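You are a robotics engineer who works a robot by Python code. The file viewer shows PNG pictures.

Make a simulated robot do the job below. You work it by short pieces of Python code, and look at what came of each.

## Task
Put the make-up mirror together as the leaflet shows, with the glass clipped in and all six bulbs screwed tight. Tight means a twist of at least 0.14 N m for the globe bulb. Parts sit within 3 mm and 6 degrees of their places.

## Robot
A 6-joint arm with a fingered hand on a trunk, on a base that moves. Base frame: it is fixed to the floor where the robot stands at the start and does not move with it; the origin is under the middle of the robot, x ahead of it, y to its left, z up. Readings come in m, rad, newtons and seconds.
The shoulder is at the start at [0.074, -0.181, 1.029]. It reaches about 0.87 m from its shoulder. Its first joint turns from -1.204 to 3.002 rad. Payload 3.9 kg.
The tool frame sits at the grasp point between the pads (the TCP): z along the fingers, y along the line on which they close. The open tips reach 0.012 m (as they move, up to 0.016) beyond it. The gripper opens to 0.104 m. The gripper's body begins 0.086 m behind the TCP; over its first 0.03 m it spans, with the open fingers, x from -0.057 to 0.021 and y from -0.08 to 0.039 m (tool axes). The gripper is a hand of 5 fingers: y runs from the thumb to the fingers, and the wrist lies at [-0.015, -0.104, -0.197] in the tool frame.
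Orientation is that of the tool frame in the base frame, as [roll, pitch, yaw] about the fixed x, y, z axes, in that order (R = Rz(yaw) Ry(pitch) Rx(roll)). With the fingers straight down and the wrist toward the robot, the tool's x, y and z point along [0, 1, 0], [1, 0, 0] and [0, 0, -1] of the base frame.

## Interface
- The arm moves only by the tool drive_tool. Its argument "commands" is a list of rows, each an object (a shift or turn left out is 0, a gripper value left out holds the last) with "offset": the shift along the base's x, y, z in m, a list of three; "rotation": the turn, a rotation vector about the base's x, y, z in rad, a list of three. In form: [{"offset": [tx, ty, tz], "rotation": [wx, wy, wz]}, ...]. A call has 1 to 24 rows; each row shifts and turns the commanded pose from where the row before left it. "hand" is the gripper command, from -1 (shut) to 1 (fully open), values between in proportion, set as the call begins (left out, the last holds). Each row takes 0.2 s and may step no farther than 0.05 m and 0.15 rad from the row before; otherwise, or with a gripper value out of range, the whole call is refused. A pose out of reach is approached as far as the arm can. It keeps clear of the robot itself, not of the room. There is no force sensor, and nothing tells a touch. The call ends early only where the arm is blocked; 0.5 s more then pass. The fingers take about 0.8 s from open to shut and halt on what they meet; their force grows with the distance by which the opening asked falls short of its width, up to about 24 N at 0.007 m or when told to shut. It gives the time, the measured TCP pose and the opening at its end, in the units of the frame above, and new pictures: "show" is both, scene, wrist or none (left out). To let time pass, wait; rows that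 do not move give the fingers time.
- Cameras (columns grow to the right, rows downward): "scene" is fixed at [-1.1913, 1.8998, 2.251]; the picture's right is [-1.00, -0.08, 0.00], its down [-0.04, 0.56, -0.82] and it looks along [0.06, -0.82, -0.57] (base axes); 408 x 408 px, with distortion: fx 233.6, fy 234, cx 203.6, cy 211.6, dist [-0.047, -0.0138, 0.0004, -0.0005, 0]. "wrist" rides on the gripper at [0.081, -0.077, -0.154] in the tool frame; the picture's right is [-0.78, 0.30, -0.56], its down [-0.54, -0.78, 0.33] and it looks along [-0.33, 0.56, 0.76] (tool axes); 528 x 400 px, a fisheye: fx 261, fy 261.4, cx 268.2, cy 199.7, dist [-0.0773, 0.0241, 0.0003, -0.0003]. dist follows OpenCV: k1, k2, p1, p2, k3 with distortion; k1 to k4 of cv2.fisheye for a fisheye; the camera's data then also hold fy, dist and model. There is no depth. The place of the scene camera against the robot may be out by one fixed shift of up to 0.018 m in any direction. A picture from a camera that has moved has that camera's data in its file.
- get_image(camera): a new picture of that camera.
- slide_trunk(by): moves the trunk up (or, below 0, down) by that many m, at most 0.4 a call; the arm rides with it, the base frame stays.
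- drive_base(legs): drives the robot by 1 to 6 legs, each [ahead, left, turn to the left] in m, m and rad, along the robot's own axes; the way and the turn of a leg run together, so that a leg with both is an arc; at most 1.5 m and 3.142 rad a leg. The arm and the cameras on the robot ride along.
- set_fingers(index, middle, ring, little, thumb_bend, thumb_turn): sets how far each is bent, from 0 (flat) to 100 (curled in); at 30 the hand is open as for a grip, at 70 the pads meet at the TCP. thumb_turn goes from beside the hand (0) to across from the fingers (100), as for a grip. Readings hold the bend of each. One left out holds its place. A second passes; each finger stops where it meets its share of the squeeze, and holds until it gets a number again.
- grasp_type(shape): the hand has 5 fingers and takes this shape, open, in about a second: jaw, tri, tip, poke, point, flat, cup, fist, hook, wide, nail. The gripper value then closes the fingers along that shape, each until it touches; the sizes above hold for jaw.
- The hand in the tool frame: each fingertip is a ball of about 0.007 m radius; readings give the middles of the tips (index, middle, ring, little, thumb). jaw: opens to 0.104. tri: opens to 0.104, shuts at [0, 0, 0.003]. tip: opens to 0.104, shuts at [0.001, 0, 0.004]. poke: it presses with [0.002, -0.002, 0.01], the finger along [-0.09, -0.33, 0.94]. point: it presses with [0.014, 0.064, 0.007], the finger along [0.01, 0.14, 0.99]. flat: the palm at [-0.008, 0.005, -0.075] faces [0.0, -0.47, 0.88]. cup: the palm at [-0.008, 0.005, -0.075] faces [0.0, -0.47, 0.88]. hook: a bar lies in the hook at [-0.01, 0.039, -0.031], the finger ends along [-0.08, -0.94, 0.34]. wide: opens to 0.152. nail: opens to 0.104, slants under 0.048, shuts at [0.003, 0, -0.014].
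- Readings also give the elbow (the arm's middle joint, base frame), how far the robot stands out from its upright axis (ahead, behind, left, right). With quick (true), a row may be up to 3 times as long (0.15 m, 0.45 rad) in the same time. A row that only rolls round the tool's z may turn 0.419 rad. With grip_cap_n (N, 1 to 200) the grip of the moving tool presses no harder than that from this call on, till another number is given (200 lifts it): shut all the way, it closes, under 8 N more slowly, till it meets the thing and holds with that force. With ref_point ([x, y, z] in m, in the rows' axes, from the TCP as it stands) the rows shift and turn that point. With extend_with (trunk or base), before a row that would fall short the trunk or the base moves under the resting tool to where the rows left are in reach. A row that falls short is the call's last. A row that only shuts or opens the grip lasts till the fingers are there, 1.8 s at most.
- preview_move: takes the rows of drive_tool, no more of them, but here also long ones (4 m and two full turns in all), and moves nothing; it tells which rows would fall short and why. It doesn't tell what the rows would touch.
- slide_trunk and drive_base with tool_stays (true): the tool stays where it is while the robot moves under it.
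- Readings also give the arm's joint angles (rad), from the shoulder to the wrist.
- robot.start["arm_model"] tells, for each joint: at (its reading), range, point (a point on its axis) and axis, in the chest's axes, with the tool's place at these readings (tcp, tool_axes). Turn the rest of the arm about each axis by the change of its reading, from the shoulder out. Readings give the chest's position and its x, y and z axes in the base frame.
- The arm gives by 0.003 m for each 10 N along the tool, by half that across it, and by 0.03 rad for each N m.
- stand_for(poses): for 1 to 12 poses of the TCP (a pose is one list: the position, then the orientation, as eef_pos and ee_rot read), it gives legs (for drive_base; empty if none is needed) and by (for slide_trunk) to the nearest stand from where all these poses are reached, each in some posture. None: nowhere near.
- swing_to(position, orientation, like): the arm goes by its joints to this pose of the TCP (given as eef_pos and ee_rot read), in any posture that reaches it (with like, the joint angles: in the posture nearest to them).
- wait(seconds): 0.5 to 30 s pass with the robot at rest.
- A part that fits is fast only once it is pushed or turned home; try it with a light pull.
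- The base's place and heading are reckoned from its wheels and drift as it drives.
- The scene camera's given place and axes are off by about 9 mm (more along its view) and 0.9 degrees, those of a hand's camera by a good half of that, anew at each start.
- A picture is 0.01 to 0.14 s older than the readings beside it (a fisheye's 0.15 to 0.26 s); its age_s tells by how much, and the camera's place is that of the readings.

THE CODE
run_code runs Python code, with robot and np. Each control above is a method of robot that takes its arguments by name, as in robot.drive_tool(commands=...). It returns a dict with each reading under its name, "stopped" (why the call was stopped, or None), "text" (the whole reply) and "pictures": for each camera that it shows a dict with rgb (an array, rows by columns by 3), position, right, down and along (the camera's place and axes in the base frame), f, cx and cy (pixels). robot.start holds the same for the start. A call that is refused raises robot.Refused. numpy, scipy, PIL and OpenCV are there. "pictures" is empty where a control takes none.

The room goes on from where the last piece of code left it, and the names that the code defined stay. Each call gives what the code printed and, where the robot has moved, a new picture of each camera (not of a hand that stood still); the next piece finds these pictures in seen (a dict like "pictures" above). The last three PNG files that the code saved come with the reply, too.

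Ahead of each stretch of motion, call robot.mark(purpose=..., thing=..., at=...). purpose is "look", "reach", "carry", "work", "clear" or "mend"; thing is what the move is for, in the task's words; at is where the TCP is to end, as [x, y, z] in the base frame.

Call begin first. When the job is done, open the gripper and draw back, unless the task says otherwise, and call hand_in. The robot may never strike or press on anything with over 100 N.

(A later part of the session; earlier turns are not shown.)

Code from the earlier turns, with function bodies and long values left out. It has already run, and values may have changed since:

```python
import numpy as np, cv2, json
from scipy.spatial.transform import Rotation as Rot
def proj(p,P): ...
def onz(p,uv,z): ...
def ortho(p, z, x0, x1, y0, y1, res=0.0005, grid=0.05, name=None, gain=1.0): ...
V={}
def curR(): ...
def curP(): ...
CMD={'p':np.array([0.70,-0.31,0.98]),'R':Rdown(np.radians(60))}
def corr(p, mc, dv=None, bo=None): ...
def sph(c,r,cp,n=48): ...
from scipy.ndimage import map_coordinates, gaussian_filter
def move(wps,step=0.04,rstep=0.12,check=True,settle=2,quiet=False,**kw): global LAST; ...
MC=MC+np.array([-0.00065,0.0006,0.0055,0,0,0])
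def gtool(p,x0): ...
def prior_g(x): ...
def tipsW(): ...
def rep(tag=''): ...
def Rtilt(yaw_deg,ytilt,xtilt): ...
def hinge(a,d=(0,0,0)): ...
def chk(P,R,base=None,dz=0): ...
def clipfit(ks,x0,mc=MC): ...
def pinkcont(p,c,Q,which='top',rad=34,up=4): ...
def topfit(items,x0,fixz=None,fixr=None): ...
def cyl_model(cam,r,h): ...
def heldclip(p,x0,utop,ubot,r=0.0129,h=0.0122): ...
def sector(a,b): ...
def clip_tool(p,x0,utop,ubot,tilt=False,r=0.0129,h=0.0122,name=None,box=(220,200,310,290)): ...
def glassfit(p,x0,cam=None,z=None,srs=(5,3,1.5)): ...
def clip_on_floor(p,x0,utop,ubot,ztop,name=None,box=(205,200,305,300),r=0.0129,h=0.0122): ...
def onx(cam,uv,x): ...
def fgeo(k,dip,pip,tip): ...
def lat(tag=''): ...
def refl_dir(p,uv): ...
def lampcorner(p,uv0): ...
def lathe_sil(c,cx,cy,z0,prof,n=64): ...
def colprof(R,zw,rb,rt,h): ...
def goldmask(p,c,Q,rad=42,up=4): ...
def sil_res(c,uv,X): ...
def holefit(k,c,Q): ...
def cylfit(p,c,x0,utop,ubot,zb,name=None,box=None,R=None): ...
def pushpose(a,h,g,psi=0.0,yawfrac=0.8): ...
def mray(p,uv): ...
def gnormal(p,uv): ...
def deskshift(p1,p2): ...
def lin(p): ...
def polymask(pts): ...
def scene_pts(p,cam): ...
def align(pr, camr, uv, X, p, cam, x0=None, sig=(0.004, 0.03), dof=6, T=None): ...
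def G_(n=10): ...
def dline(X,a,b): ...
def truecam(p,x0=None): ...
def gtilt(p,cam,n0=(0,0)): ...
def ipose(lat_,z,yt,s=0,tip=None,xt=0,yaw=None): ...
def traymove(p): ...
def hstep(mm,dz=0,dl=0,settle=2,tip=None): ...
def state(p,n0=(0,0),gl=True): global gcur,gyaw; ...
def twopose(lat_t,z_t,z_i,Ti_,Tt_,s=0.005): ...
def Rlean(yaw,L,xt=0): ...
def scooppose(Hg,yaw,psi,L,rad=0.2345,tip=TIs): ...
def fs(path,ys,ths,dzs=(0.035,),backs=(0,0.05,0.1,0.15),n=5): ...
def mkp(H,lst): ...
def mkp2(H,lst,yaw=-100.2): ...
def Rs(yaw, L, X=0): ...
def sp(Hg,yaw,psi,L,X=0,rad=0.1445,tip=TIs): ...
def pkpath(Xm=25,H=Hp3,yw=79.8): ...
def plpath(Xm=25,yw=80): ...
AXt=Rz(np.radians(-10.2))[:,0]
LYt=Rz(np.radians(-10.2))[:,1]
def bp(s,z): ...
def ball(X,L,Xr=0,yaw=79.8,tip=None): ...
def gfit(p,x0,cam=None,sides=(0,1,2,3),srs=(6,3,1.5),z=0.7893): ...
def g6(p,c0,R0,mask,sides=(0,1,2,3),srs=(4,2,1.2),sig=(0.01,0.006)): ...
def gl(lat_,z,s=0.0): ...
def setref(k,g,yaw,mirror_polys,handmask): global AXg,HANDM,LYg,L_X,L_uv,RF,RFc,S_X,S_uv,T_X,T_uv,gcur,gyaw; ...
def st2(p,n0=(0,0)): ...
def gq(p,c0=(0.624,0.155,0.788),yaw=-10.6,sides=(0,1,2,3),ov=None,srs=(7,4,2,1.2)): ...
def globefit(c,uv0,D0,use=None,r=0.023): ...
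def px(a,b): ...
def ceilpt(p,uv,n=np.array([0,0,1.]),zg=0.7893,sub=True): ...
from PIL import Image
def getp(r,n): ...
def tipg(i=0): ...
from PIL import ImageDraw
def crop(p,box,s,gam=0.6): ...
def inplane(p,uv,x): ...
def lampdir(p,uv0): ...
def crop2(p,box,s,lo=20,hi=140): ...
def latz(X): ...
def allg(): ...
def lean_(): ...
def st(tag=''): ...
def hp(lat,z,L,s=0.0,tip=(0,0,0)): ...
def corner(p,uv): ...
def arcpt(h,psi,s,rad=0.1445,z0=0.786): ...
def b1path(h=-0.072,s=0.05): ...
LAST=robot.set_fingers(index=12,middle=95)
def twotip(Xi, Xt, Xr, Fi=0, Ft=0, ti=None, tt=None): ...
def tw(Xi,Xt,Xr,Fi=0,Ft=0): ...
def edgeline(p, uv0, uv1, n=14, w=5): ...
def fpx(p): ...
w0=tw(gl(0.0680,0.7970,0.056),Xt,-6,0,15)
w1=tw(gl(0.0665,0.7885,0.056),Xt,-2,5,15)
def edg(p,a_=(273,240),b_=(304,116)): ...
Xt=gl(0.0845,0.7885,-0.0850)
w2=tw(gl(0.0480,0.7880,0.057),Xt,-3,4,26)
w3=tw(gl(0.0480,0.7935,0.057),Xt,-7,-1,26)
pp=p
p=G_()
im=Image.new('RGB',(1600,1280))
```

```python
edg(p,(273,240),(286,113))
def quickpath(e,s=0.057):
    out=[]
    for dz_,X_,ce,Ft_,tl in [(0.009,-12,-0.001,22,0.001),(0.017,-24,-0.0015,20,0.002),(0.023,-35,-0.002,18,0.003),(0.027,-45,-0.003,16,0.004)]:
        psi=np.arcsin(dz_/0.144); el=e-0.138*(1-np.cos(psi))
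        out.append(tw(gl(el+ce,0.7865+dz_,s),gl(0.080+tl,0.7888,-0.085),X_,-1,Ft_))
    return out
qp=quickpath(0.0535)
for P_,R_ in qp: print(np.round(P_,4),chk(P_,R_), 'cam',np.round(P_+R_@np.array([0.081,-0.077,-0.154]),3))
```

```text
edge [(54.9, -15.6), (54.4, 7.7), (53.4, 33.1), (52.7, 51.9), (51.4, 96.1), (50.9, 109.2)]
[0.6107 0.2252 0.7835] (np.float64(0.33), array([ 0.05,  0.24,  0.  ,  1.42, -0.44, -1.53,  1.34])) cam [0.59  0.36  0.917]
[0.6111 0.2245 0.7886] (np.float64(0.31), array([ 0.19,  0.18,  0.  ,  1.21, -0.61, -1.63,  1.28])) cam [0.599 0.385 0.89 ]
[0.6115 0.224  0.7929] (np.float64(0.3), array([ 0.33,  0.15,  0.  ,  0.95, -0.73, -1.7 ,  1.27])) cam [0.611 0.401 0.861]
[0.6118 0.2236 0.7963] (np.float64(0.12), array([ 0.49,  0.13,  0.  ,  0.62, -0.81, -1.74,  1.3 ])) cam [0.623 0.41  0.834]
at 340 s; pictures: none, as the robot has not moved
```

```python
def quickpath(e,s=0.057,tl0=0.082):
    out=[]
    for dz_,X_,ce,Ft_,tl in [(0.009,-12,-0.001,22,0.001),(0.017,-23,-0.0015,20,0.002),(0.023,-33,-0.002,18,0.003),(0.028,-42,-0.003,16,0.004)]:
        psi=np.arcsin(dz_/0.144); el=e-0.138*(1-np.cos(psi))
        out.append(tw(gl(el+ce,0.7865+dz_,s),gl(tl0+tl,0.7888,-0.085),X_,-1,Ft_))
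    return out
Xt=gl(0.0825,0.7895,-0.0850)
w0=tw(gl(0.0630,0.7960,0.057),Xt,-5,0,16)
w1=tw(gl(0.0615,0.7890,0.057),Xt,-2,3,16)
w2=tw(gl(0.0550,0.7885,0.057),Xt,-1,7,18)
w3=tw(gl(0.0515,0.7855,0.057),Xt,-1,28,18)
robot.mark(purpose='mend',thing='glass',at=[float(v) for v in w3[0]])
move([w0+(0.006,),w1+(0.004,),w2+(0.003,),w3+(0.004,)],rstep=0.06,settle=0,quiet=True); st('loaded'); print(LAST['fingertips'][0],LAST['fingertips'][4])
print('yaw err',np.round(Rot.from_matrix(curR()@CMD['R'].T).as_rotvec()*1000,1))
pp=G_(); edg(pp,(274,240),(303,114))
crop(pp,(255,115,345,205),9,gam=0.6).save('w.png')
```

```text
loaded t 342.9 th/idx/mid [ 82.7 -84.2 788.2] [ 58.1  62.6 787.1] [ 61.4 -33.  833.1] lean 5.59 8.25 err [ 3.5  4.  11.7] bend [9.0, 95.0, 95.0, 96.0, 34.0, 98.0] tool y [-61.6  86.  -11.3]
[0.0112, 0.086, -0.0126] [-0.0025, -0.0616, 0.0008]
yaw err [ -3.1 -49.9  19.6]
 edge [(53.5, -16.5), (52.8, 6.9), (52.3, 32.4), (52.3, 51.1), (50.7, 95.7), (50.4, 108.9)]
at 343 s; pictures: scene, wrist, w.png
```

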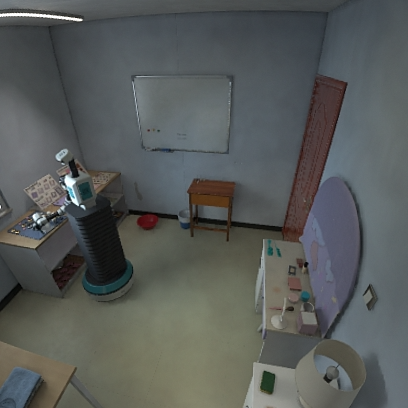

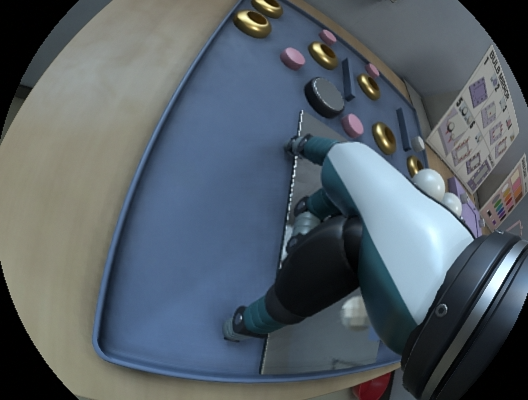

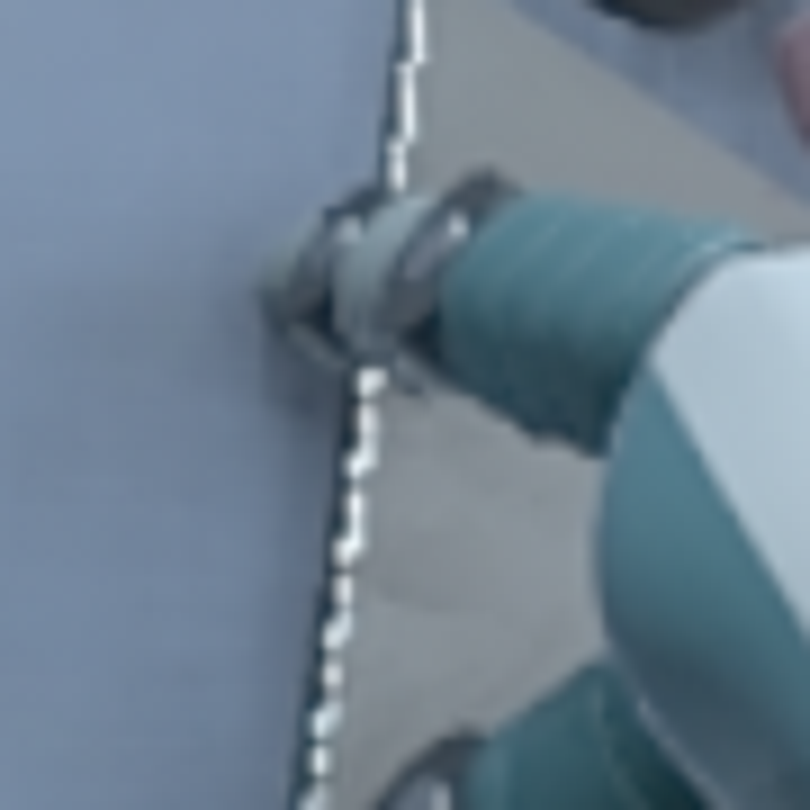

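```python
qp=quickpath(0.0515,s=0.059)
robot.mark(purpose='work',thing='glass',at=[float(v) for v in qp[-1][0]])
move(qp,step=0.05,rstep=0.3,settle=2,quiet=True,quick=True); st('lift'); print(LAST['stopped'],LAST['fingertips'][0],LAST['fingertips'][4])
print('rot err',np.round(Rot.from_matrix(curR()@CMD['R'].T).as_rotvec()*1000,1))
p=G_()
crop(p,(150,60,400,400),4,gam=0.7).save('w.png')
```

```text
lift t 344.3 th/idx/mid [ 83.1 -82.5 790.6] [ 46.4  58.5 812.5] [ 93.4 -30.3 837.5] lean -9.29 -10.03 err [ 0.4  1.1 -0.2] bend [11.0, 95.0, 95.0, 96.0, 34.0, 99.0] tool y [-62.8  83.3 -11.3]
None [0.0093, 0.0833, -0.0119] [-0.0056, -0.0628, -0.0007]
rot err [ 6.5 11.1 -4.8]
at 344 s; pictures: scene, wrist, w.png
```

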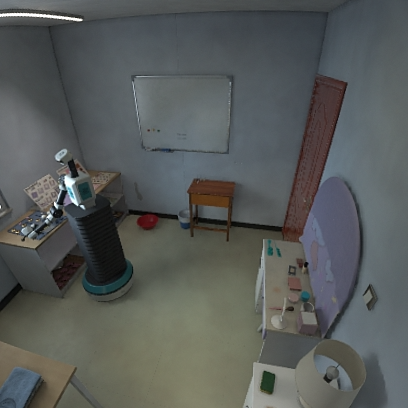

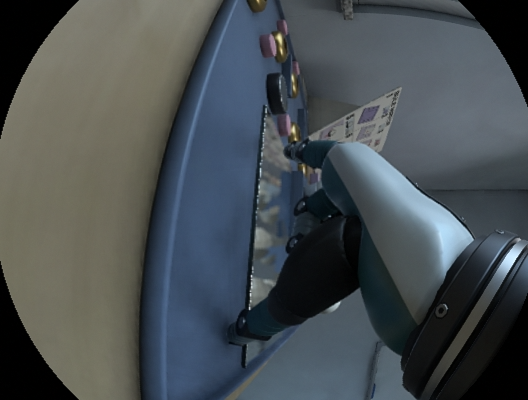

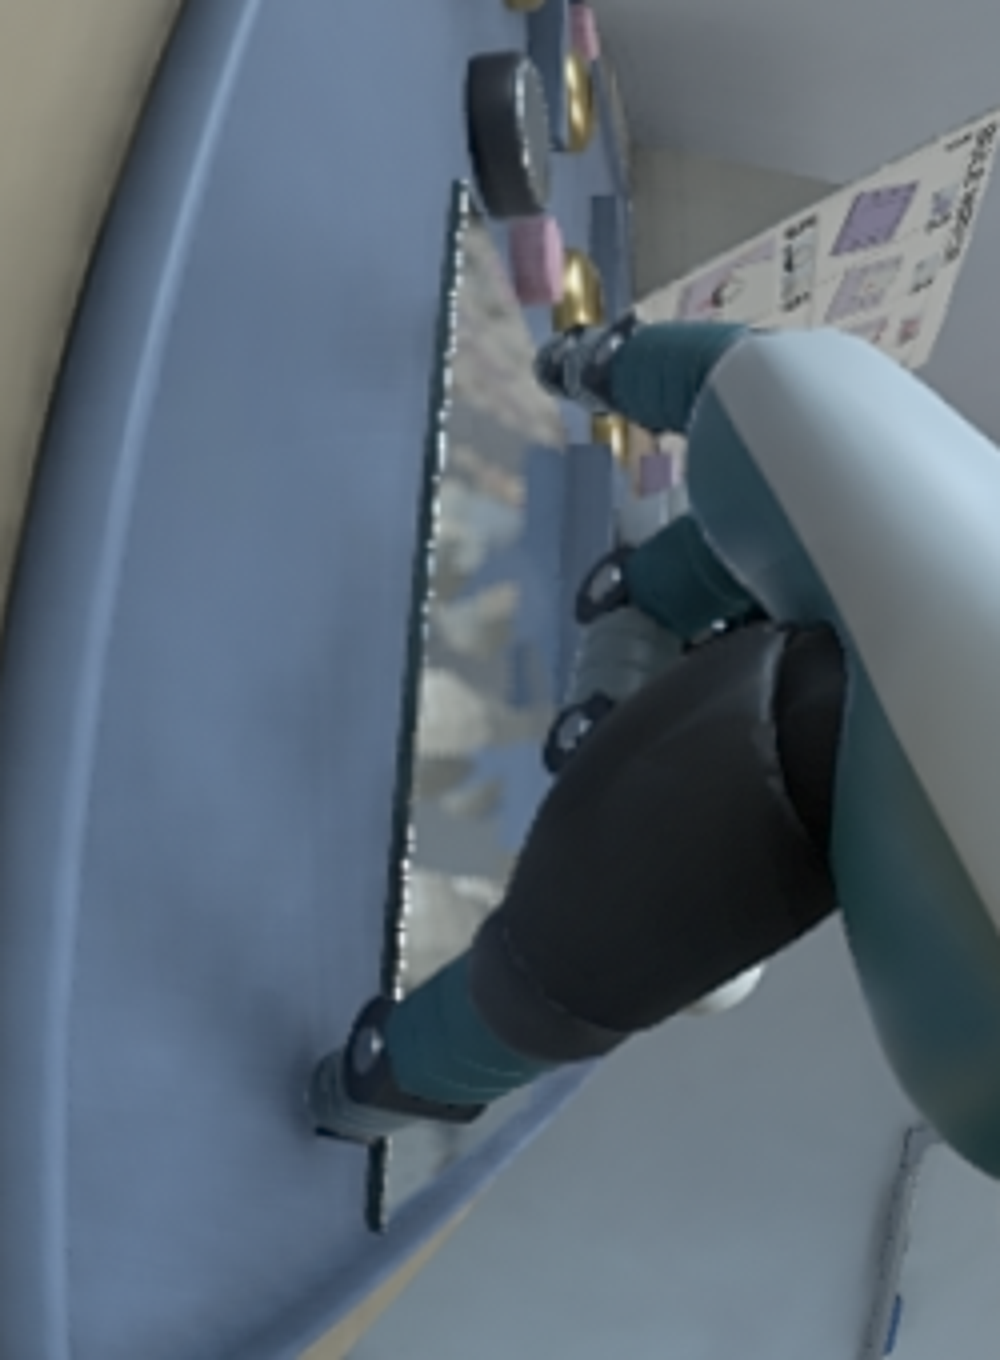

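```python
k=p['k']; print(k)
c=corr(p,MC)
box=(215,305,265,375)
t=crop(p,box,16,gam=0.6); d=ImageDraw.Draw(t)
f_=lambda X: ((np.array(proj(c,X)).reshape(-1)[:2]+0.5-np.array(box[:2]))*16)
T=tipsW()[4]; u,v=f_(T); rr=0.0076/np.linalg.norm(T-np.array(c['position']))*261*16
d.ellipse([u-3,v-3,u+3,v+3],outline=(255,0,0))
sp_=np.array(sph(T,0.0076,np.array(c['position'])))
d.line([tuple(f_(x)) for x in sp_.reshape(-1,3)],fill=(255,0,0))
for z in (0.782,0.785,0.788):
    d.line([tuple(f_(gl(0.0555+0.03*(-0.02-s_)*0.0+(-0.02-s_)*0.026-0.002,z,s_))) for s_ in np.linspace(-0.116,-0.03,8)],fill=(255,255,0))
t.save('w.png')
print(c['position'],T)
box=(245,95,310,175); crop(p,box,14,gam=0.6).save('w2.png')
```

```text
183
[0.6275 0.3994 0.8481] [0.5596 0.2542 0.7906]
at 344 s; pictures: w.png, w2.png
```

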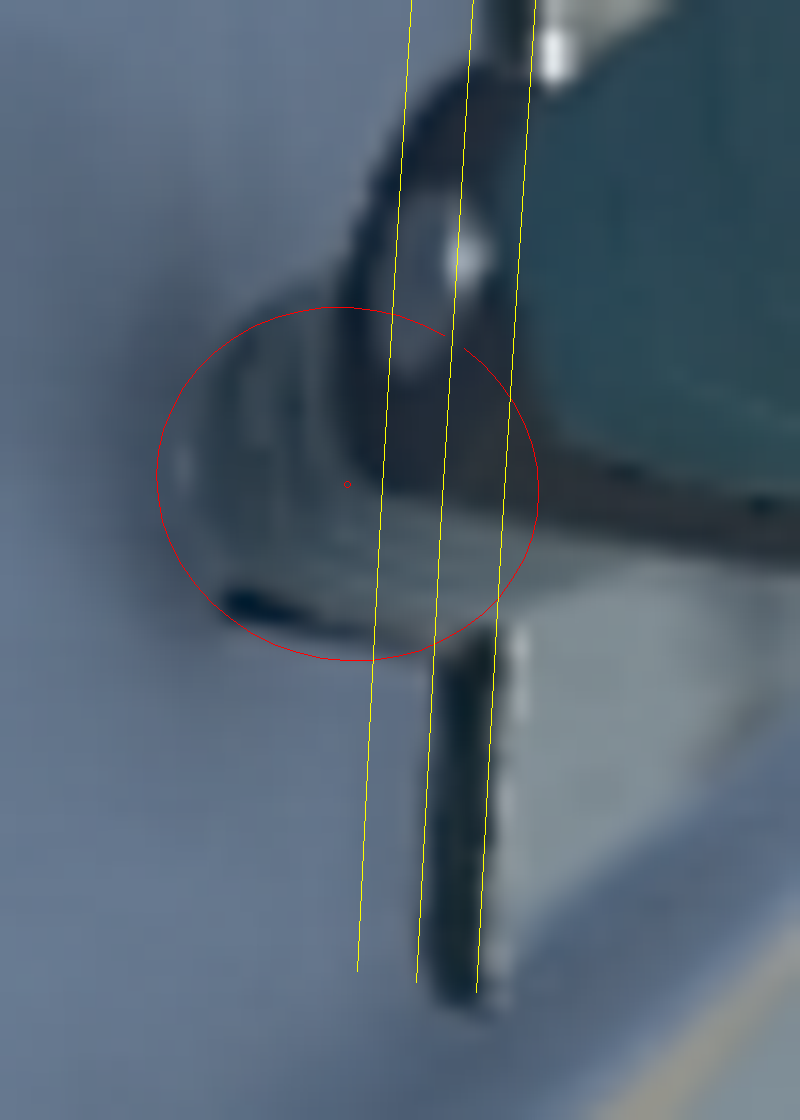

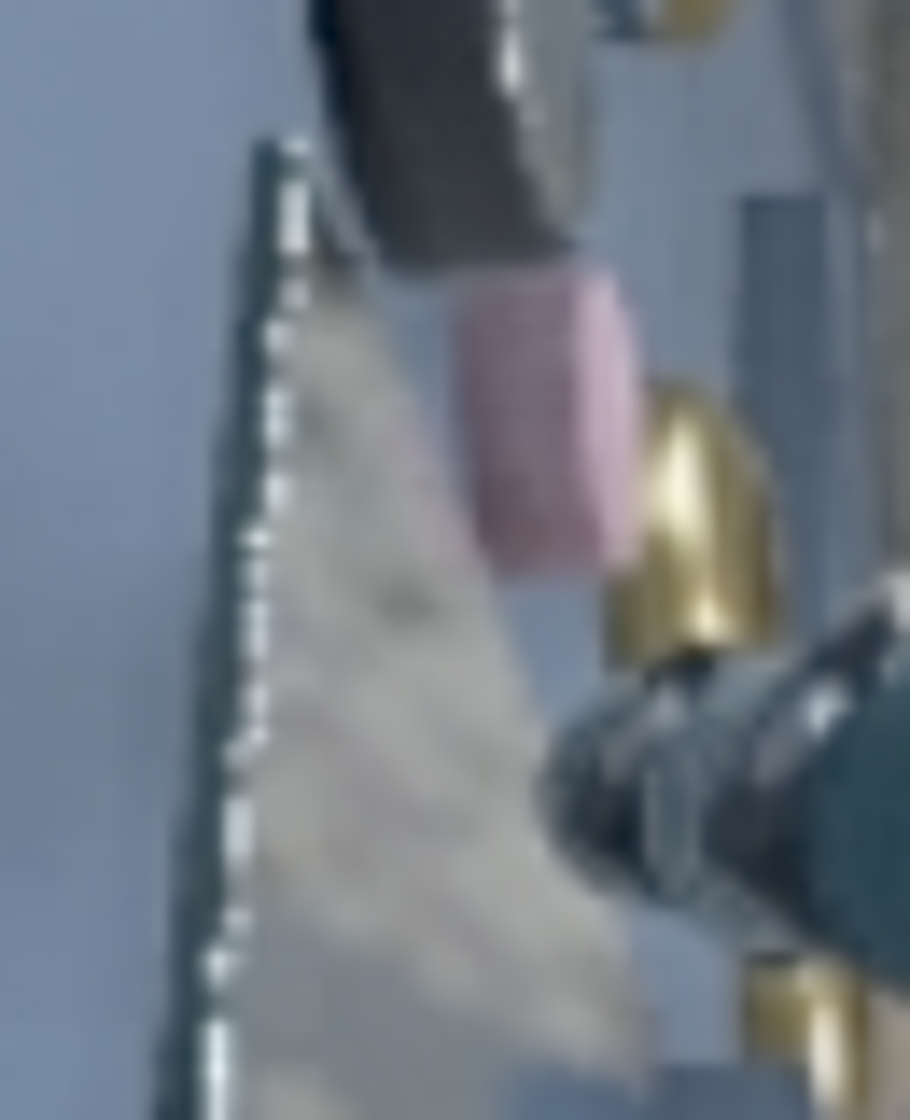

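```python
for k in (182,183):
    o=ortho(corr(V[k],MC),0.7922,0.48,0.80,0.19,0.41,res=0.0004,grid=0.02,name='o%d.png'%k)
a=Image.open('o182.png'); b=Image.open('o183.png'); im=Image.new('RGB',(a.width*2,a.height)); im.paste(a,(0,0)); im.paste(b,(a.width,0)); im.save('w.png')
print(sorted(V)[-6:])
```

```text
[178, 179, 180, 181, 182, 183]
at 344 s; pictures: o182.png, o183.png, w.png
```

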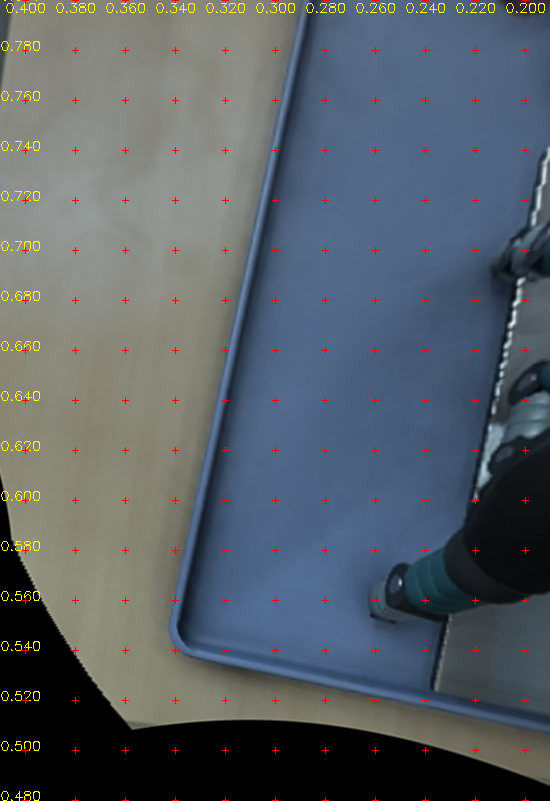

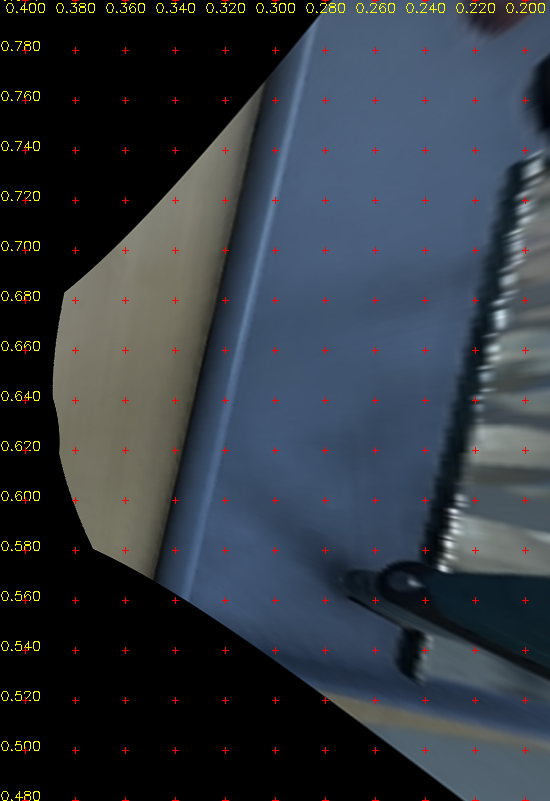

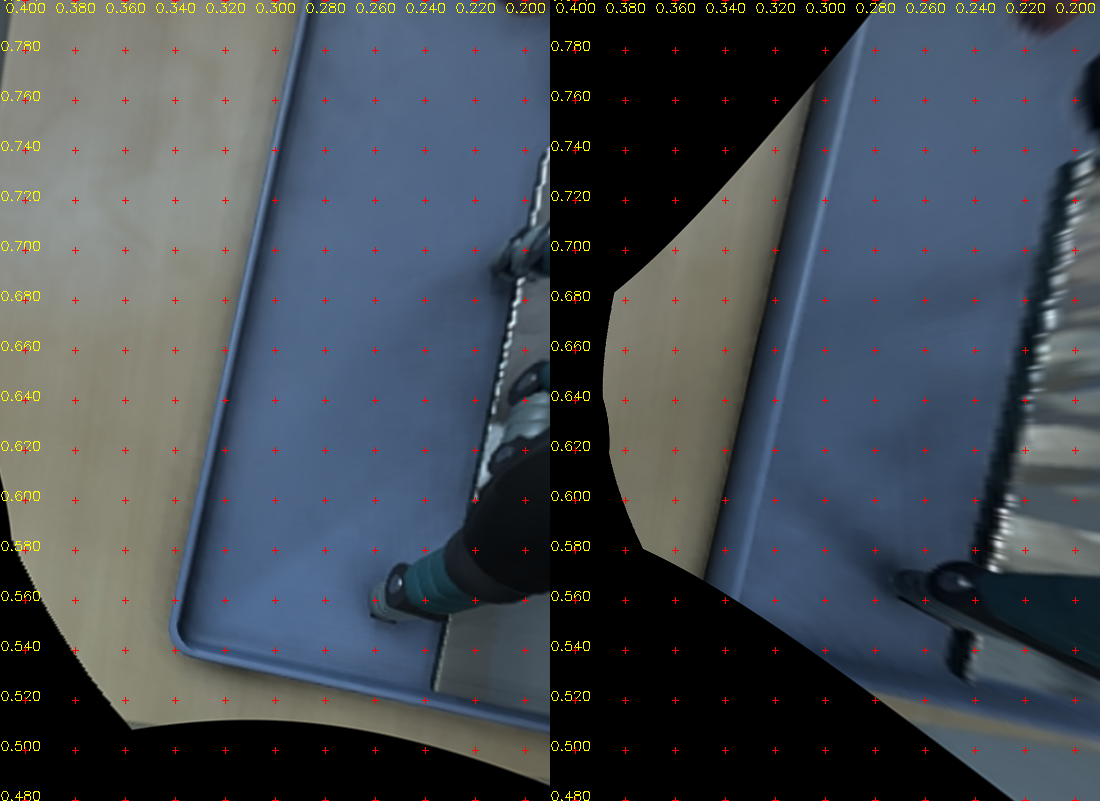

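```python
for k in list(range(155,184)):
    q=V[k]; rv=Rot.from_matrix(q['R']@q['cR'].T).as_rotvec()*1000; dp=(q['tcp']-q['cp'])*1000
    T=np.array(q['tips'])
    print(k,'dp ax,lat,z',np.round([dp@AXt,dp@LYt,dp[2]],1),'rot ax,lat,z',np.round([rv@AXt,rv@LYt,rv[2]],0),'idx',np.round(T[0]*1000,1),'th',np.round(T[4]*1000,1),'z',np.round((q['tcp']+q['R']@T[0])[2]*1000,1),np.round((q['tcp']+q['R']@T[4])[2]*1000,1))
```

```text
155 dp ax,lat,z [-1.5 -0.7  1.1] rot ax,lat,z [-0. -4. -1.] idx [-0.4 28.6  4.2] th [  0.7 -29.7   3. ] z 792.8 804.1
156 dp ax,lat,z [-1.4  0.5  3.1] rot ax,lat,z [ 6. -3. -1.] idx [-0.4 30.4  4.6] th [  0.7 -29.7   3. ] z 793.1 804.7
157 dp ax,lat,z [-1.8 -2.   3.8] rot ax,lat,z [ 3. -0. -4.] idx [ 0.3 28.1  4. ] th [  0.7 -29.7   3. ] z 792.5 803.3
158 dp ax,lat,z [0.  0.3 4. ] rot ax,lat,z [13. -2.  0.] idx [-0.2 32.3  3.8] th [  0.7 -29.7   3. ] z 792.5 803.2
159 dp ax,lat,z [-1.6  1.1  2.8] rot ax,lat,z [ 4. -1.  0.] idx [-0.4 29.   4.4] th [  0.7 -29.7   3. ] z 792.7 812.9
160 dp ax,lat,z [-1.7  0.3  1.2] rot ax,lat,z [ 3. -1. -2.] idx [-0.1 28.7  3.5] th [  0.7 -29.7   3. ] z 791.5 819.2
161 dp ax,lat,z [-1.2  3.7  4.7] rot ax,lat,z [17. -0. -1.] idx [ 0.3 31.   4.3] th [  0.7 -29.7   3. ] z 790.9 825.9
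162 dp ax,lat,z [-1.1  2.7  3.5] rot ax,lat,z [ 7. -5.  3.] idx [  1.7  25.4 -14.4] th [  0.5 -28.2 -15.3] z 789.6 797.6
163 dp ax,lat,z [-1.1  2.7  3.5] rot ax,lat,z [ 7. -5.  3.] idx [  1.7  25.4 -14.4] th [  0.5 -28.2 -15.3] z 789.6 797.6
164 dp ax,lat,z [-1.7  4.9  6.5] rot ax,lat,z [13. -7.  2.] idx [  0.6  28.5 -14.1] th [  0.5 -28.2 -15.3] z 791.9 800.2
165 dp ax,lat,z [-1.   6.1  6. ] rot ax,lat,z [28. -1. -1.] idx [  1.3  27.3 -14.1] th [  0.5 -28.2 -15.3] z 791.2 808.0
166 dp ax,lat,z [-2.1 -2.  -0.1] rot ax,lat,z [-2. -5.  4.] idx [  1.3  27.3 -14.1] th [  0.5 -28.2 -15.3] z 795.3 817.3
167 dp ax,lat,z [-1.2 -1.9  0.8] rot ax,lat,z [-2. -2. -2.] idx [ 6.1 12.1  3.6] th [  1.9 -74.2  -4.5] z 820.8 817.7
168 dp ax,lat,z [-0.3 -3.3  4.2] rot ax,lat,z [ 9. -7. -4.] idx [ 7.3 12.4  5.4] th [ -1.1 -78.7  -7.9] z 791.6 793.7
169 dp ax,lat,z [-2.4 -0.3  4.9] rot ax,lat,z [-9. -1. -7.] idx [6.2 8.  4.2] th [ -8.4 -72.   -4.8] z 792.5 790.3
170 dp ax,lat,z [-1.2 -2.5  4. ] rot ax,lat,z [-1. -3. -4.] idx [ 6.9 23.1  4.7] th [  6.  -81.8  -9.3] z 796.4 794.9
171 dp ax,lat,z [-2.  -0.   0.6] rot ax,lat,z [ 3. -4. -2.] idx [ 8.5 43.6  3.5] th [  1.2 -45.2   3.7] z 805.2 804.8
172 dp ax,lat,z [-0.4 -1.9  3.7] rot ax,lat,z [ 8. -7. -6.] idx [ 8.  45.9  3.7] th [  0.5 -46.6   2.7] z 791.8 792.1
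173 dp ax,lat,z [ 0.4 -1.  12.6] rot ax,lat,z [ 18. -12.  -6.] idx [ 9.  47.   4.2] th [  0.5 -46.6   2.7] z 791.2 791.9
174 dp ax,lat,z [-1.7  2.   8. ] rot ax,lat,z [24. -7. -4.] idx [ 8.5 49.   4.3] th [ -0.6 -50.5   2.9] z 791.8 808.2
175 dp ax,lat,z [ 1.8  1.  -0.6] rot ax,lat,z [-4. -0. -1.] idx [ 7.9 65.2 -0.6] th [  0.1 -58.8   0.8] z 814.2 827.2
176 dp ax,lat,z [ 0.8  1.4 -1.1] rot ax,lat,z [-4. -0. -1.] idx [ 8.9 78.8 -8.4] th [  0.1 -58.8   0.8] z 815.9 822.7
177 dp ax,lat,z [ 2.5 -0.3 -2.2] rot ax,lat,z [ 2. -1.  3.] idx [ 12.   84.5 -13. ] th [  0.1 -58.8   0.8] z 789.9 792.4
178 dp ax,lat,z [2.5 1.6 6.3] rot ax,lat,z [  2. -47.  -4.] idx [ 11.   84.2 -12.5] th [  0.1 -58.8   0.8] z 787.2 790.7
179 dp ax,lat,z [2.4 2.6 4. ] rot ax,lat,z [ 6. 15. -1.] idx [  9.2  82.4 -11.1] th [ -0.5 -60.9   1.5] z 801.7 789.5
180 dp ax,lat,z [ 3.   6.8 11.5] rot ax,lat,z [ 10. -34.  42.] idx [ 13.2  84.3 -12.9] th [ -3.3 -60.2   1. ] z 787.3 788.0
181 dp ax,lat,z [2.3 0.9 5.4] rot ax,lat,z [ 9. 19.  8.] idx [  7.4  82.9 -10.8] th [ -1.6 -64.   -0.1] z 794.2 788.1
182 dp ax,lat,z [ 2.7  4.6 11.7] rot ax,lat,z [  6. -50.  20.] idx [ 11.2  86.  -12.6] th [ -2.5 -61.6   0.8] z 787.1 788.2
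183 dp ax,lat,z [ 0.2  1.2 -0.2] rot ax,lat,z [ 4. 12. -5.] idx [  9.3  83.3 -11.9] th [ -5.6 -62.8  -0.7] z 812.5 790.6
at 344 s; pictures: none, as the robot has not moved
```

```python
R=Rs(-11,11,-3); Pq=gl(0.100,0.822,-0.028)
robot.mark(purpose='mend',thing='glass',at=[float(v) for v in Pq])
move([(CMD['p']+np.array([0,0.002,0.014]),Rs(-20,-5,-32)),(Pq,R)],step=0.02,rstep=0.14,settle=0,quiet=True)
LAST=robot.set_fingers(index=95,ring=8)
move([(gl(0.099,0.819,-0.028),R)],step=0.01,settle=9,quiet=True)
print(LAST['bend'],LAST['fingertips'])
p=G_()
crop(p,(200,70,400,390),4,gam=0.7).save('w.png')
```

```text
[87.0, 95.0, 26.0, 96.0, 34.0, 100.0] [[0.0043, -0.017, -0.0322], [-0.0102, -0.0113, -0.0492], [-0.0302, 0.0664, -0.0076], [-0.0371, -0.0081, -0.0616], [0.0001, -0.0591, 0.0008]]
at 350 s; pictures: scene, wrist, w.png
```

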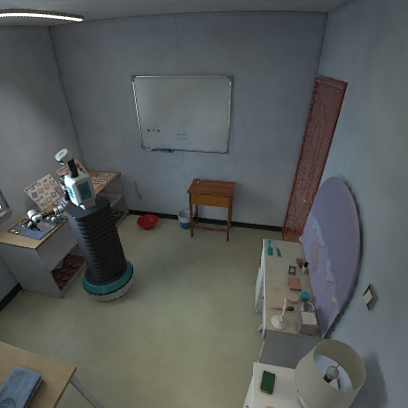

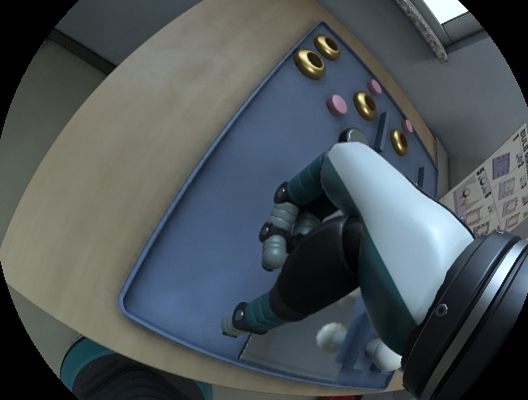

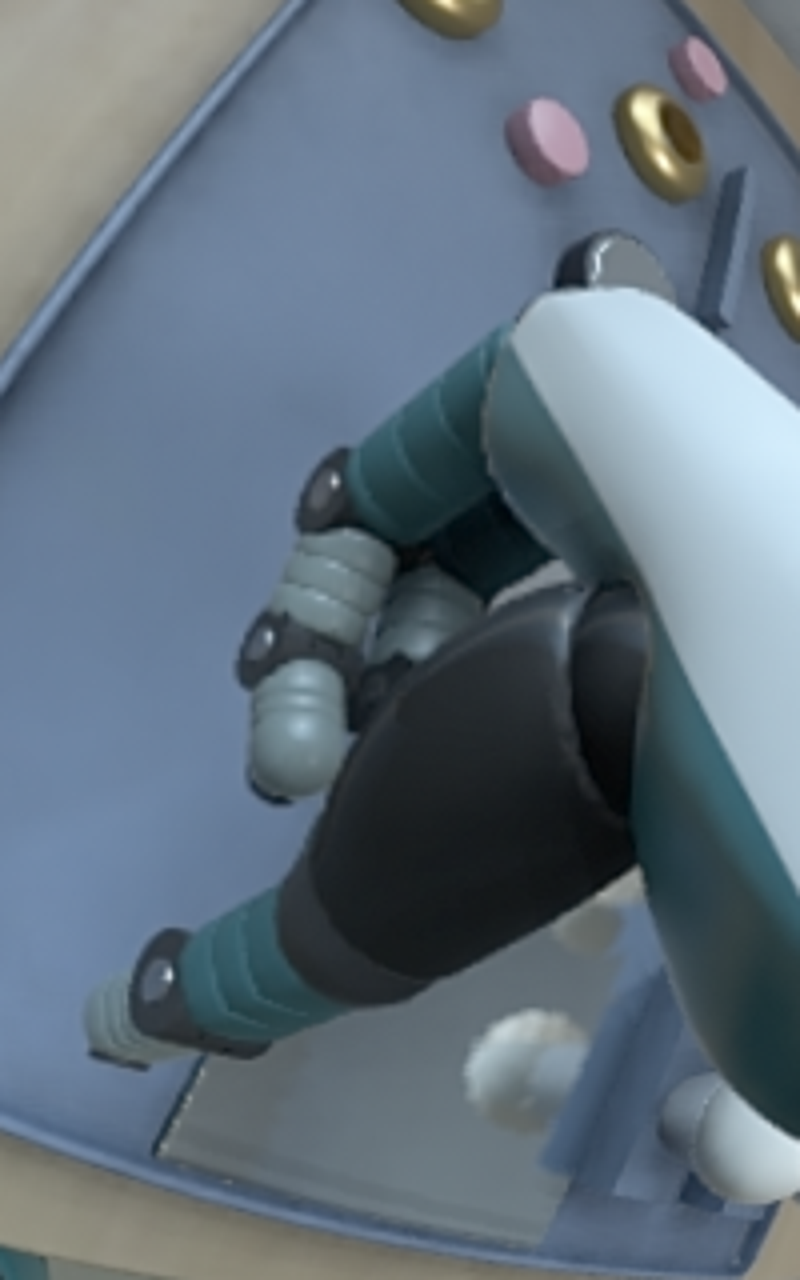

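```python
crop(p,(250,215,305,285),14,gam=0.7).save('w.png')
LAST=robot.wait(seconds=1.5)
print(LAST['bend'],LAST['fingertips'])
```

```text
[95.0, 95.0, 11.0, 96.0, 34.0, 100.0] [[0.0049, -0.0129, -0.0489], [-0.0102, -0.0113, -0.0492], [-0.0312, 0.086, -0.0131], [-0.0371, -0.0081, -0.0616], [0.0001, -0.0591, 0.0008]]
at 352 s; pictures: scene, wrist, w.png
```

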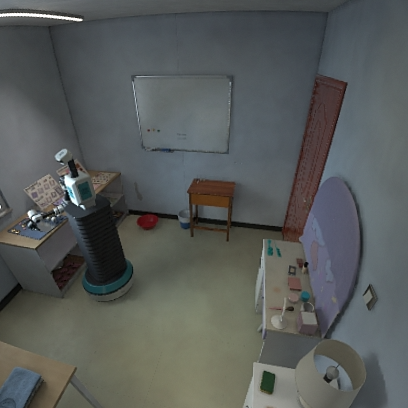

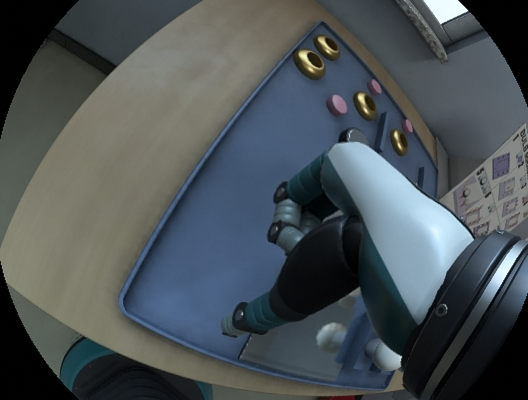

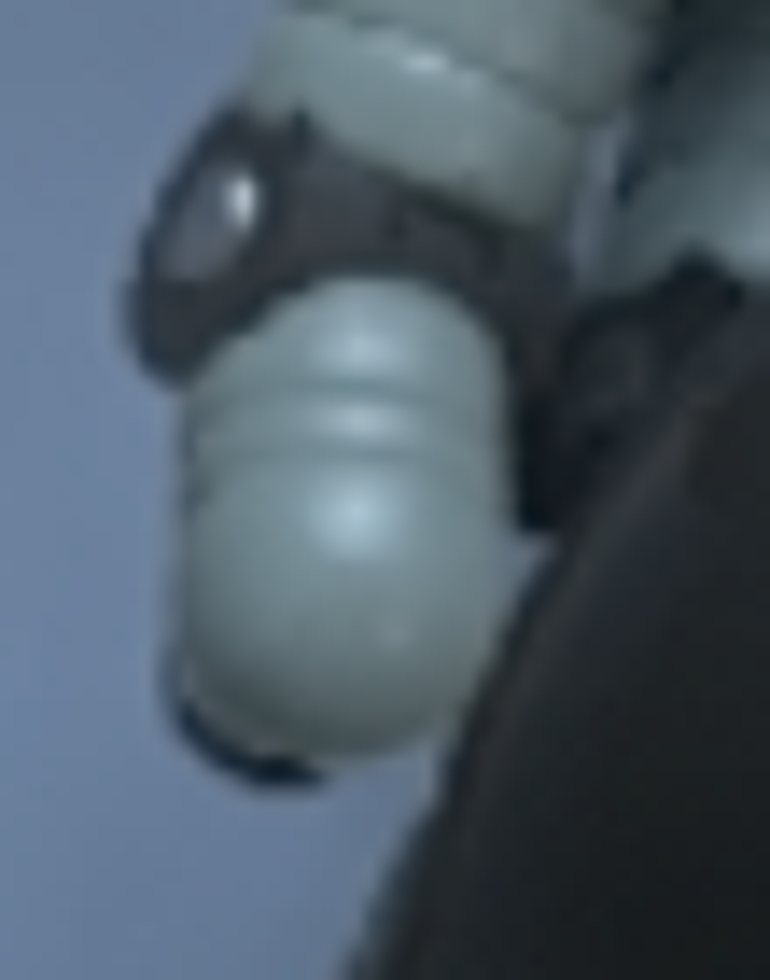

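```python
p=G_(); c=corr(p,MC); print('corner',latz(onz(c,np.array([238.5,358.5]),0.787)))
TI_=np.array([-0.0312,0.0875,-0.0145]); TT_=np.array([0.0,-0.060,0.0008])
def st(tag=''):
    T=tipsW(); f=lambda i: np.round(np.r_[latz(T[i]),T[i][2]*1000],1)
    rv=Rot.from_matrix(curR()@CMD['R'].T).as_rotvec()*1000; dp=(curP()-CMD['p'])*1000
    print(tag,'t %.1f'%LAST['time'],'th',f(4),'idx',f(0),'mid',f(1),'ring',f(2),'lean',lean_(),'dp',np.round([dp@AXt,dp@LYt,dp[2]],1),'rot',np.round([rv@AXt,rv@LYt,rv[2]]),'bend',LAST['bend'],LAST['stopped'])
Xt=gl(0.0735,0.7915,-0.0870)
w0=tw(gl(0.0630,0.7970,0.060),gl(0.0735,0.799,-0.087),-6,0,0)
w1=tw(gl(0.0620,0.7895,0.060),Xt,-4,3,6)
robot.mark(purpose='reach',thing='glass',at=[float(v) for v in w1[0]])
move([w0+(0.012,),w1+(0.004,)],rstep=0.06,settle=1,quiet=True); st('down'); print(LAST['fingertips'][2],LAST['fingertips'][4])
```

```text
corner [  55.9 -118.2]
down t 353.2 th [ 72.1 -92.4 790.3] idx [ 87.5 -40.7 833. ] mid [ 72.8 -37.  834.1] ring [ 62.9  60.2 788.1] lean 7.52 dp [ 0.1 -0.3  0.3] rot [-3.  2.  6.] bend [95.0, 95.0, 8.0, 96.0, 34.0, 100.0] None
[-0.0301, 0.089, -0.0145] [-0.0003, -0.0601, 0.0009]
at 353 s; pictures: scene, wrist
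```

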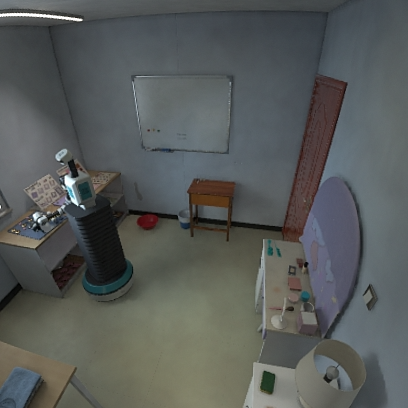

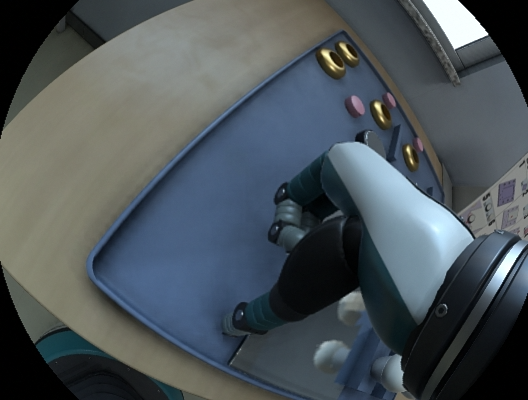

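```python
TI_=np.array([-0.0305,0.089,-0.0145])
Xt=gl(0.0730,0.7890,-0.0920)
w1=tw(gl(0.0560,0.7878,0.060),Xt,-4,2,16)
w2=tw(gl(0.0450,0.7872,0.060),Xt,-3,6,24)
robot.mark(purpose='work',thing='glass',at=[float(v) for v in w2[0]])
move([w1+(0.003,),w2+(0.003,)],rstep=0.04,settle=0,quiet=True); st('push'); print(LAST['fingertips'][2],LAST['fingertips'][4])
p=G_(); c=corr(p,MC)
crop(p,(180,280,340,400),6,gam=0.7).save('w.png')
```

```text
push t 354.7 th [ 71.3 -92.7 788.4] idx [ 84.2 -38.8 831.9] mid [ 69.2 -36.4 832.7] ring [ 55.   60.6 789.1] lean 5.64 dp [1.7 4.8 7.7] rot [ 5. -4. 29.] bend [95.0, 95.0, 8.0, 96.0, 33.0, 100.0] None
[-0.0271, 0.0888, -0.0146] [-0.0036, -0.0628, 0.0001]
at 355 s; pictures: scene, wrist, w.png
```

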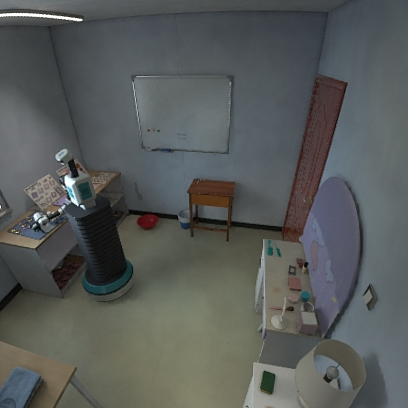

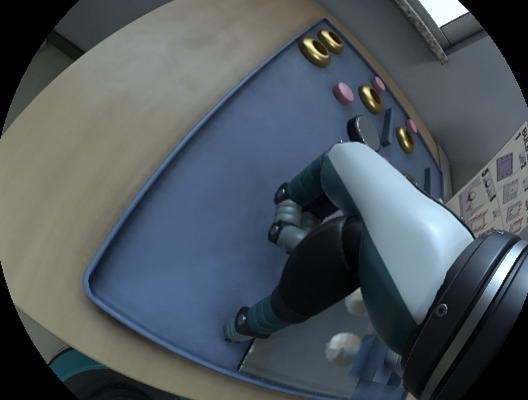

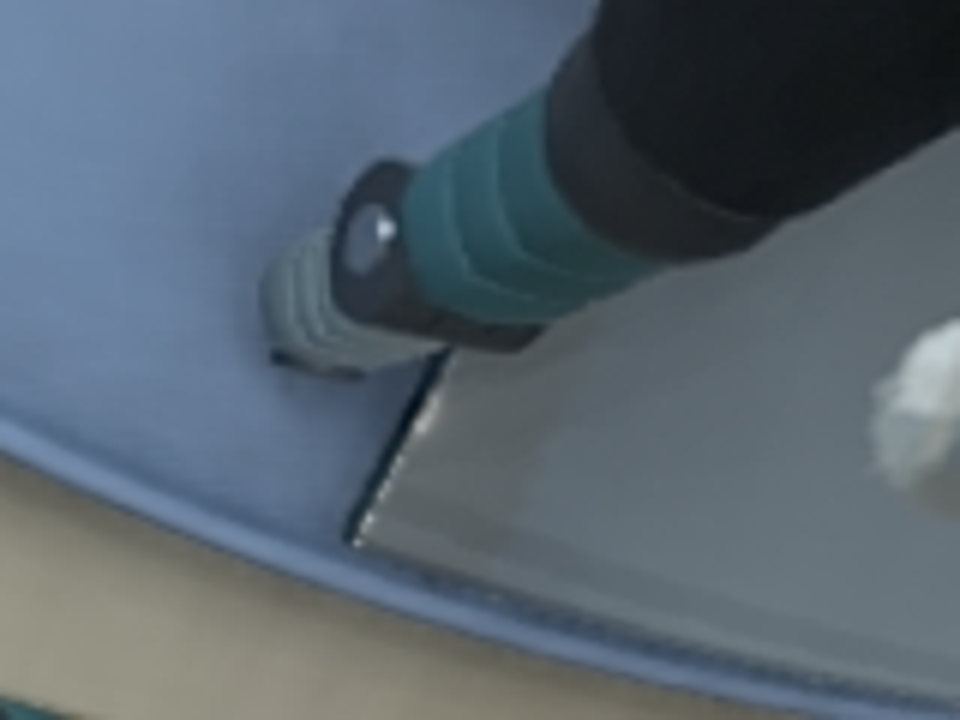

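```python
pa=p
LAST=robot.wait(seconds=4.0); st('wait'); print(LAST['fingertips'][2],LAST['fingertips'][4])
pb=G_()
def flow(pa,pb,pts,win=21):
    ga=cv2.cvtColor(np.clip(pa['rgb'],0,255).astype(np.uint8),cv2.COLOR_RGB2GRAY); gb=cv2.cvtColor(np.clip(pb['rgb'],0,255).astype(np.uint8),cv2.COLOR_RGB2GRAY)
    a=np.array(pts,np.float32).reshape(-1,1,2)
    b,s_,e_=cv2.calcOpticalFlowPyrLK(ga,gb,a,None,winSize=(win,win),maxLevel=2,criteria=(3,60,0.001))
    return (b-a).reshape(-1,2)
pts=[(88,287),(239,370),(315,52),(343,92),(371,98),(362,132),(404,139),(343,348),(235,328),(240,322)]
print(np.round(flow(pa,pb,pts),2))
```

```text
wait t 358.7 th [ 73.  -92.  788.6] idx [ 81.6 -36.8 830.6] mid [ 66.5 -34.8 831.4] ring [ 38.   72.5 796.7] lean 6.79 dp [2.5 2.  6.3] rot [ 5. 16.  5.] bend [95.0, 95.0, 0.0, 96.0, 28.0, 99.0] None
[-0.0398, 0.0988, -0.0261] [-0.0006, -0.0629, -0.0003]
[[-2.91  2.26]
 [-0.41 -0.65]
 [-3.4  -6.08]
 [-2.25 -5.92]
 [-1.75 -6.28]
 [ 0.85 -0.12]
 [-0.86 -6.44]
 [ 1.24 -2.27]
 [-2.56 -1.78]
 [-2.54 -2.04]]
at 359 s; pictures: scene, wrist
```

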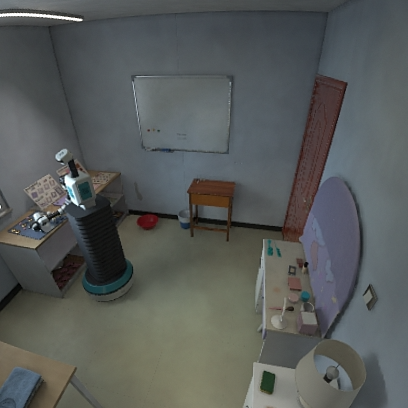

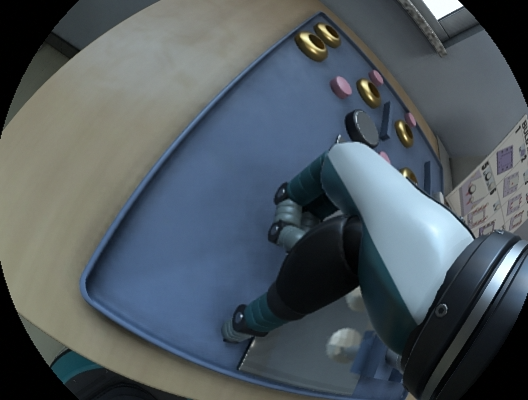

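```python
R=Rs(-17,0,-8); Pq=gl(0.072,0.818,-0.030)
robot.mark(purpose='mend',thing='glass',at=[float(v) for v in Pq])
move([(CMD['p']+np.array([0,0.0,0.022]),CMD['R']),(Pq+np.array([0,0,0.008]),R)],step=0.02,rstep=0.14,settle=0,quiet=True)
LAST=robot.grasp_type(shape='tip')
move([(Pq,R)],step=0.01,settle=3,quiet=True,hand=1.0); st(); print(LAST['fingertips'])
p=G_()
o=ortho(corr(p,MC),0.7855,0.48,0.80,0.10,0.36,res=0.0003,grid=0.02,name='o.png')
```

```text
t 361.9 th [ 77.8 -88.6 815.8] idx [ 65.6  26.7 814.9] mid [ 69.9 -33.6 865.4] ring [ 56.4 -39.8 876. ] lean -0.09 dp [ 0.3  0.1 -0.1] rot [-1. -2.  1.] bend [31.0, 93.0, 95.0, 96.0, 33.0, 98.0] None
[[0.0006, 0.0568, 0.003], [-0.0092, -0.0035, -0.0467], [-0.0247, -0.0081, -0.0552], [-0.0371, -0.0081, -0.0616], [-0.0009, -0.0591, 0.0022]]
at 362 s; pictures: scene, wrist, o.png
```

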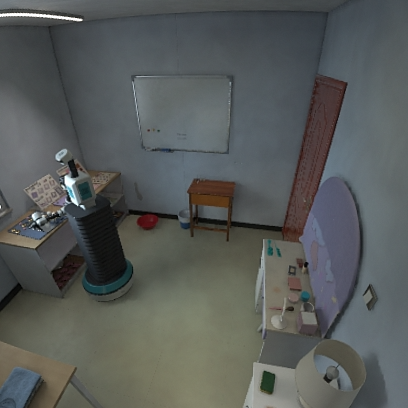

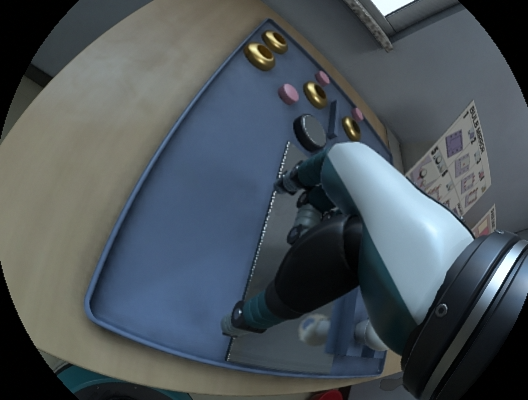

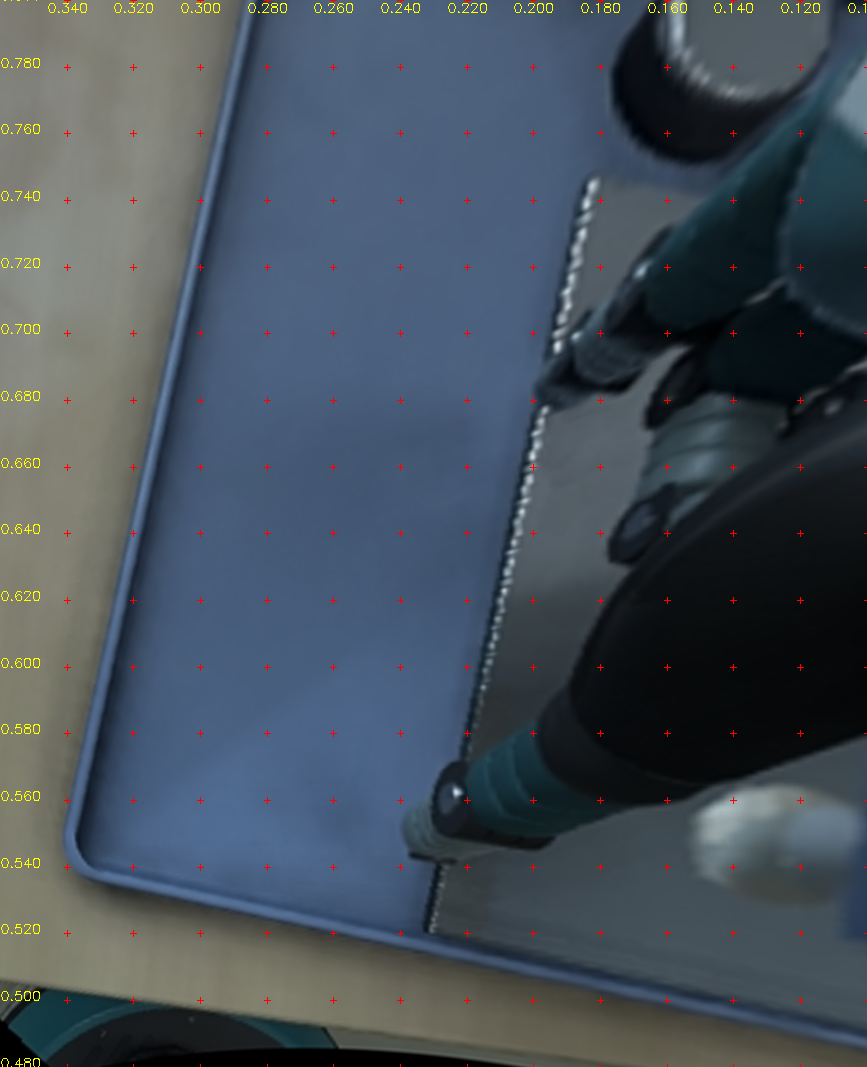

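```python
TI_=np.array([0.0005,0.057,0.003]); TT_=np.array([-0.0005,-0.0595,0.0020]); OFF=np.array([0.0012,0.0001,-0.0006])
e=0.0499; s0=0.026
Xt=lambda z,l=0.0: gl(0.0690+l,z,-0.0895)
W5=[tw(gl(e+0.0095,0.7970,s0),Xt(0.798,0.001),-8,0,0)+(0.012,),
    tw(gl(e+0.0085,0.7893,s0),Xt(0.790,0.001),-8,4,10)+(0.005,),
    tw(gl(e+0.0040,0.7890,s0),Xt(0.789,0.001),-8,7,18)+(0.003,),
    tw(gl(e+0.0005,0.7865,s0),Xt(0.788,0.001),-7,28,26)+(0.005,),
    tw(gl(e-0.0070,0.7865,s0),Xt(0.788,-0.001),9,28,28)+(0.004,)]
robot.mark(purpose='reach',thing='glass',at=[float(v) for v in W5[-1][0]])
move(W5,rstep=0.12,settle=0,quiet=True); st('loaded'); print(LAST['fingertips'][0],LAST['fingertips'][4])
pp=G_()
crop(pp,(240,120,340,220),9,gam=0.6).save('w.png')
o=ortho(corr(pp,MC),0.7855,0.48,0.80,0.10,0.36,res=0.0003,grid=0.02,name='o.png')
```

```text
loaded t 365.4 th [ 76.6 -89.7 789.8] idx [ 56.4  27.7 788.7] mid [ 45.1 -36.5 834.6] ring [ 29.5 -44.2 840.3] lean -0.43 dp [ 1.3  6.9 16.7] rot [ 14. -14.  39.] bend [31.0, 93.0, 95.0, 96.0, 28.0, 94.0] None
[0.0054, 0.0572, 0.0029] [0.004, -0.0619, 0.0006]
at 365 s; pictures: scene, wrist, w.png, o.png
```

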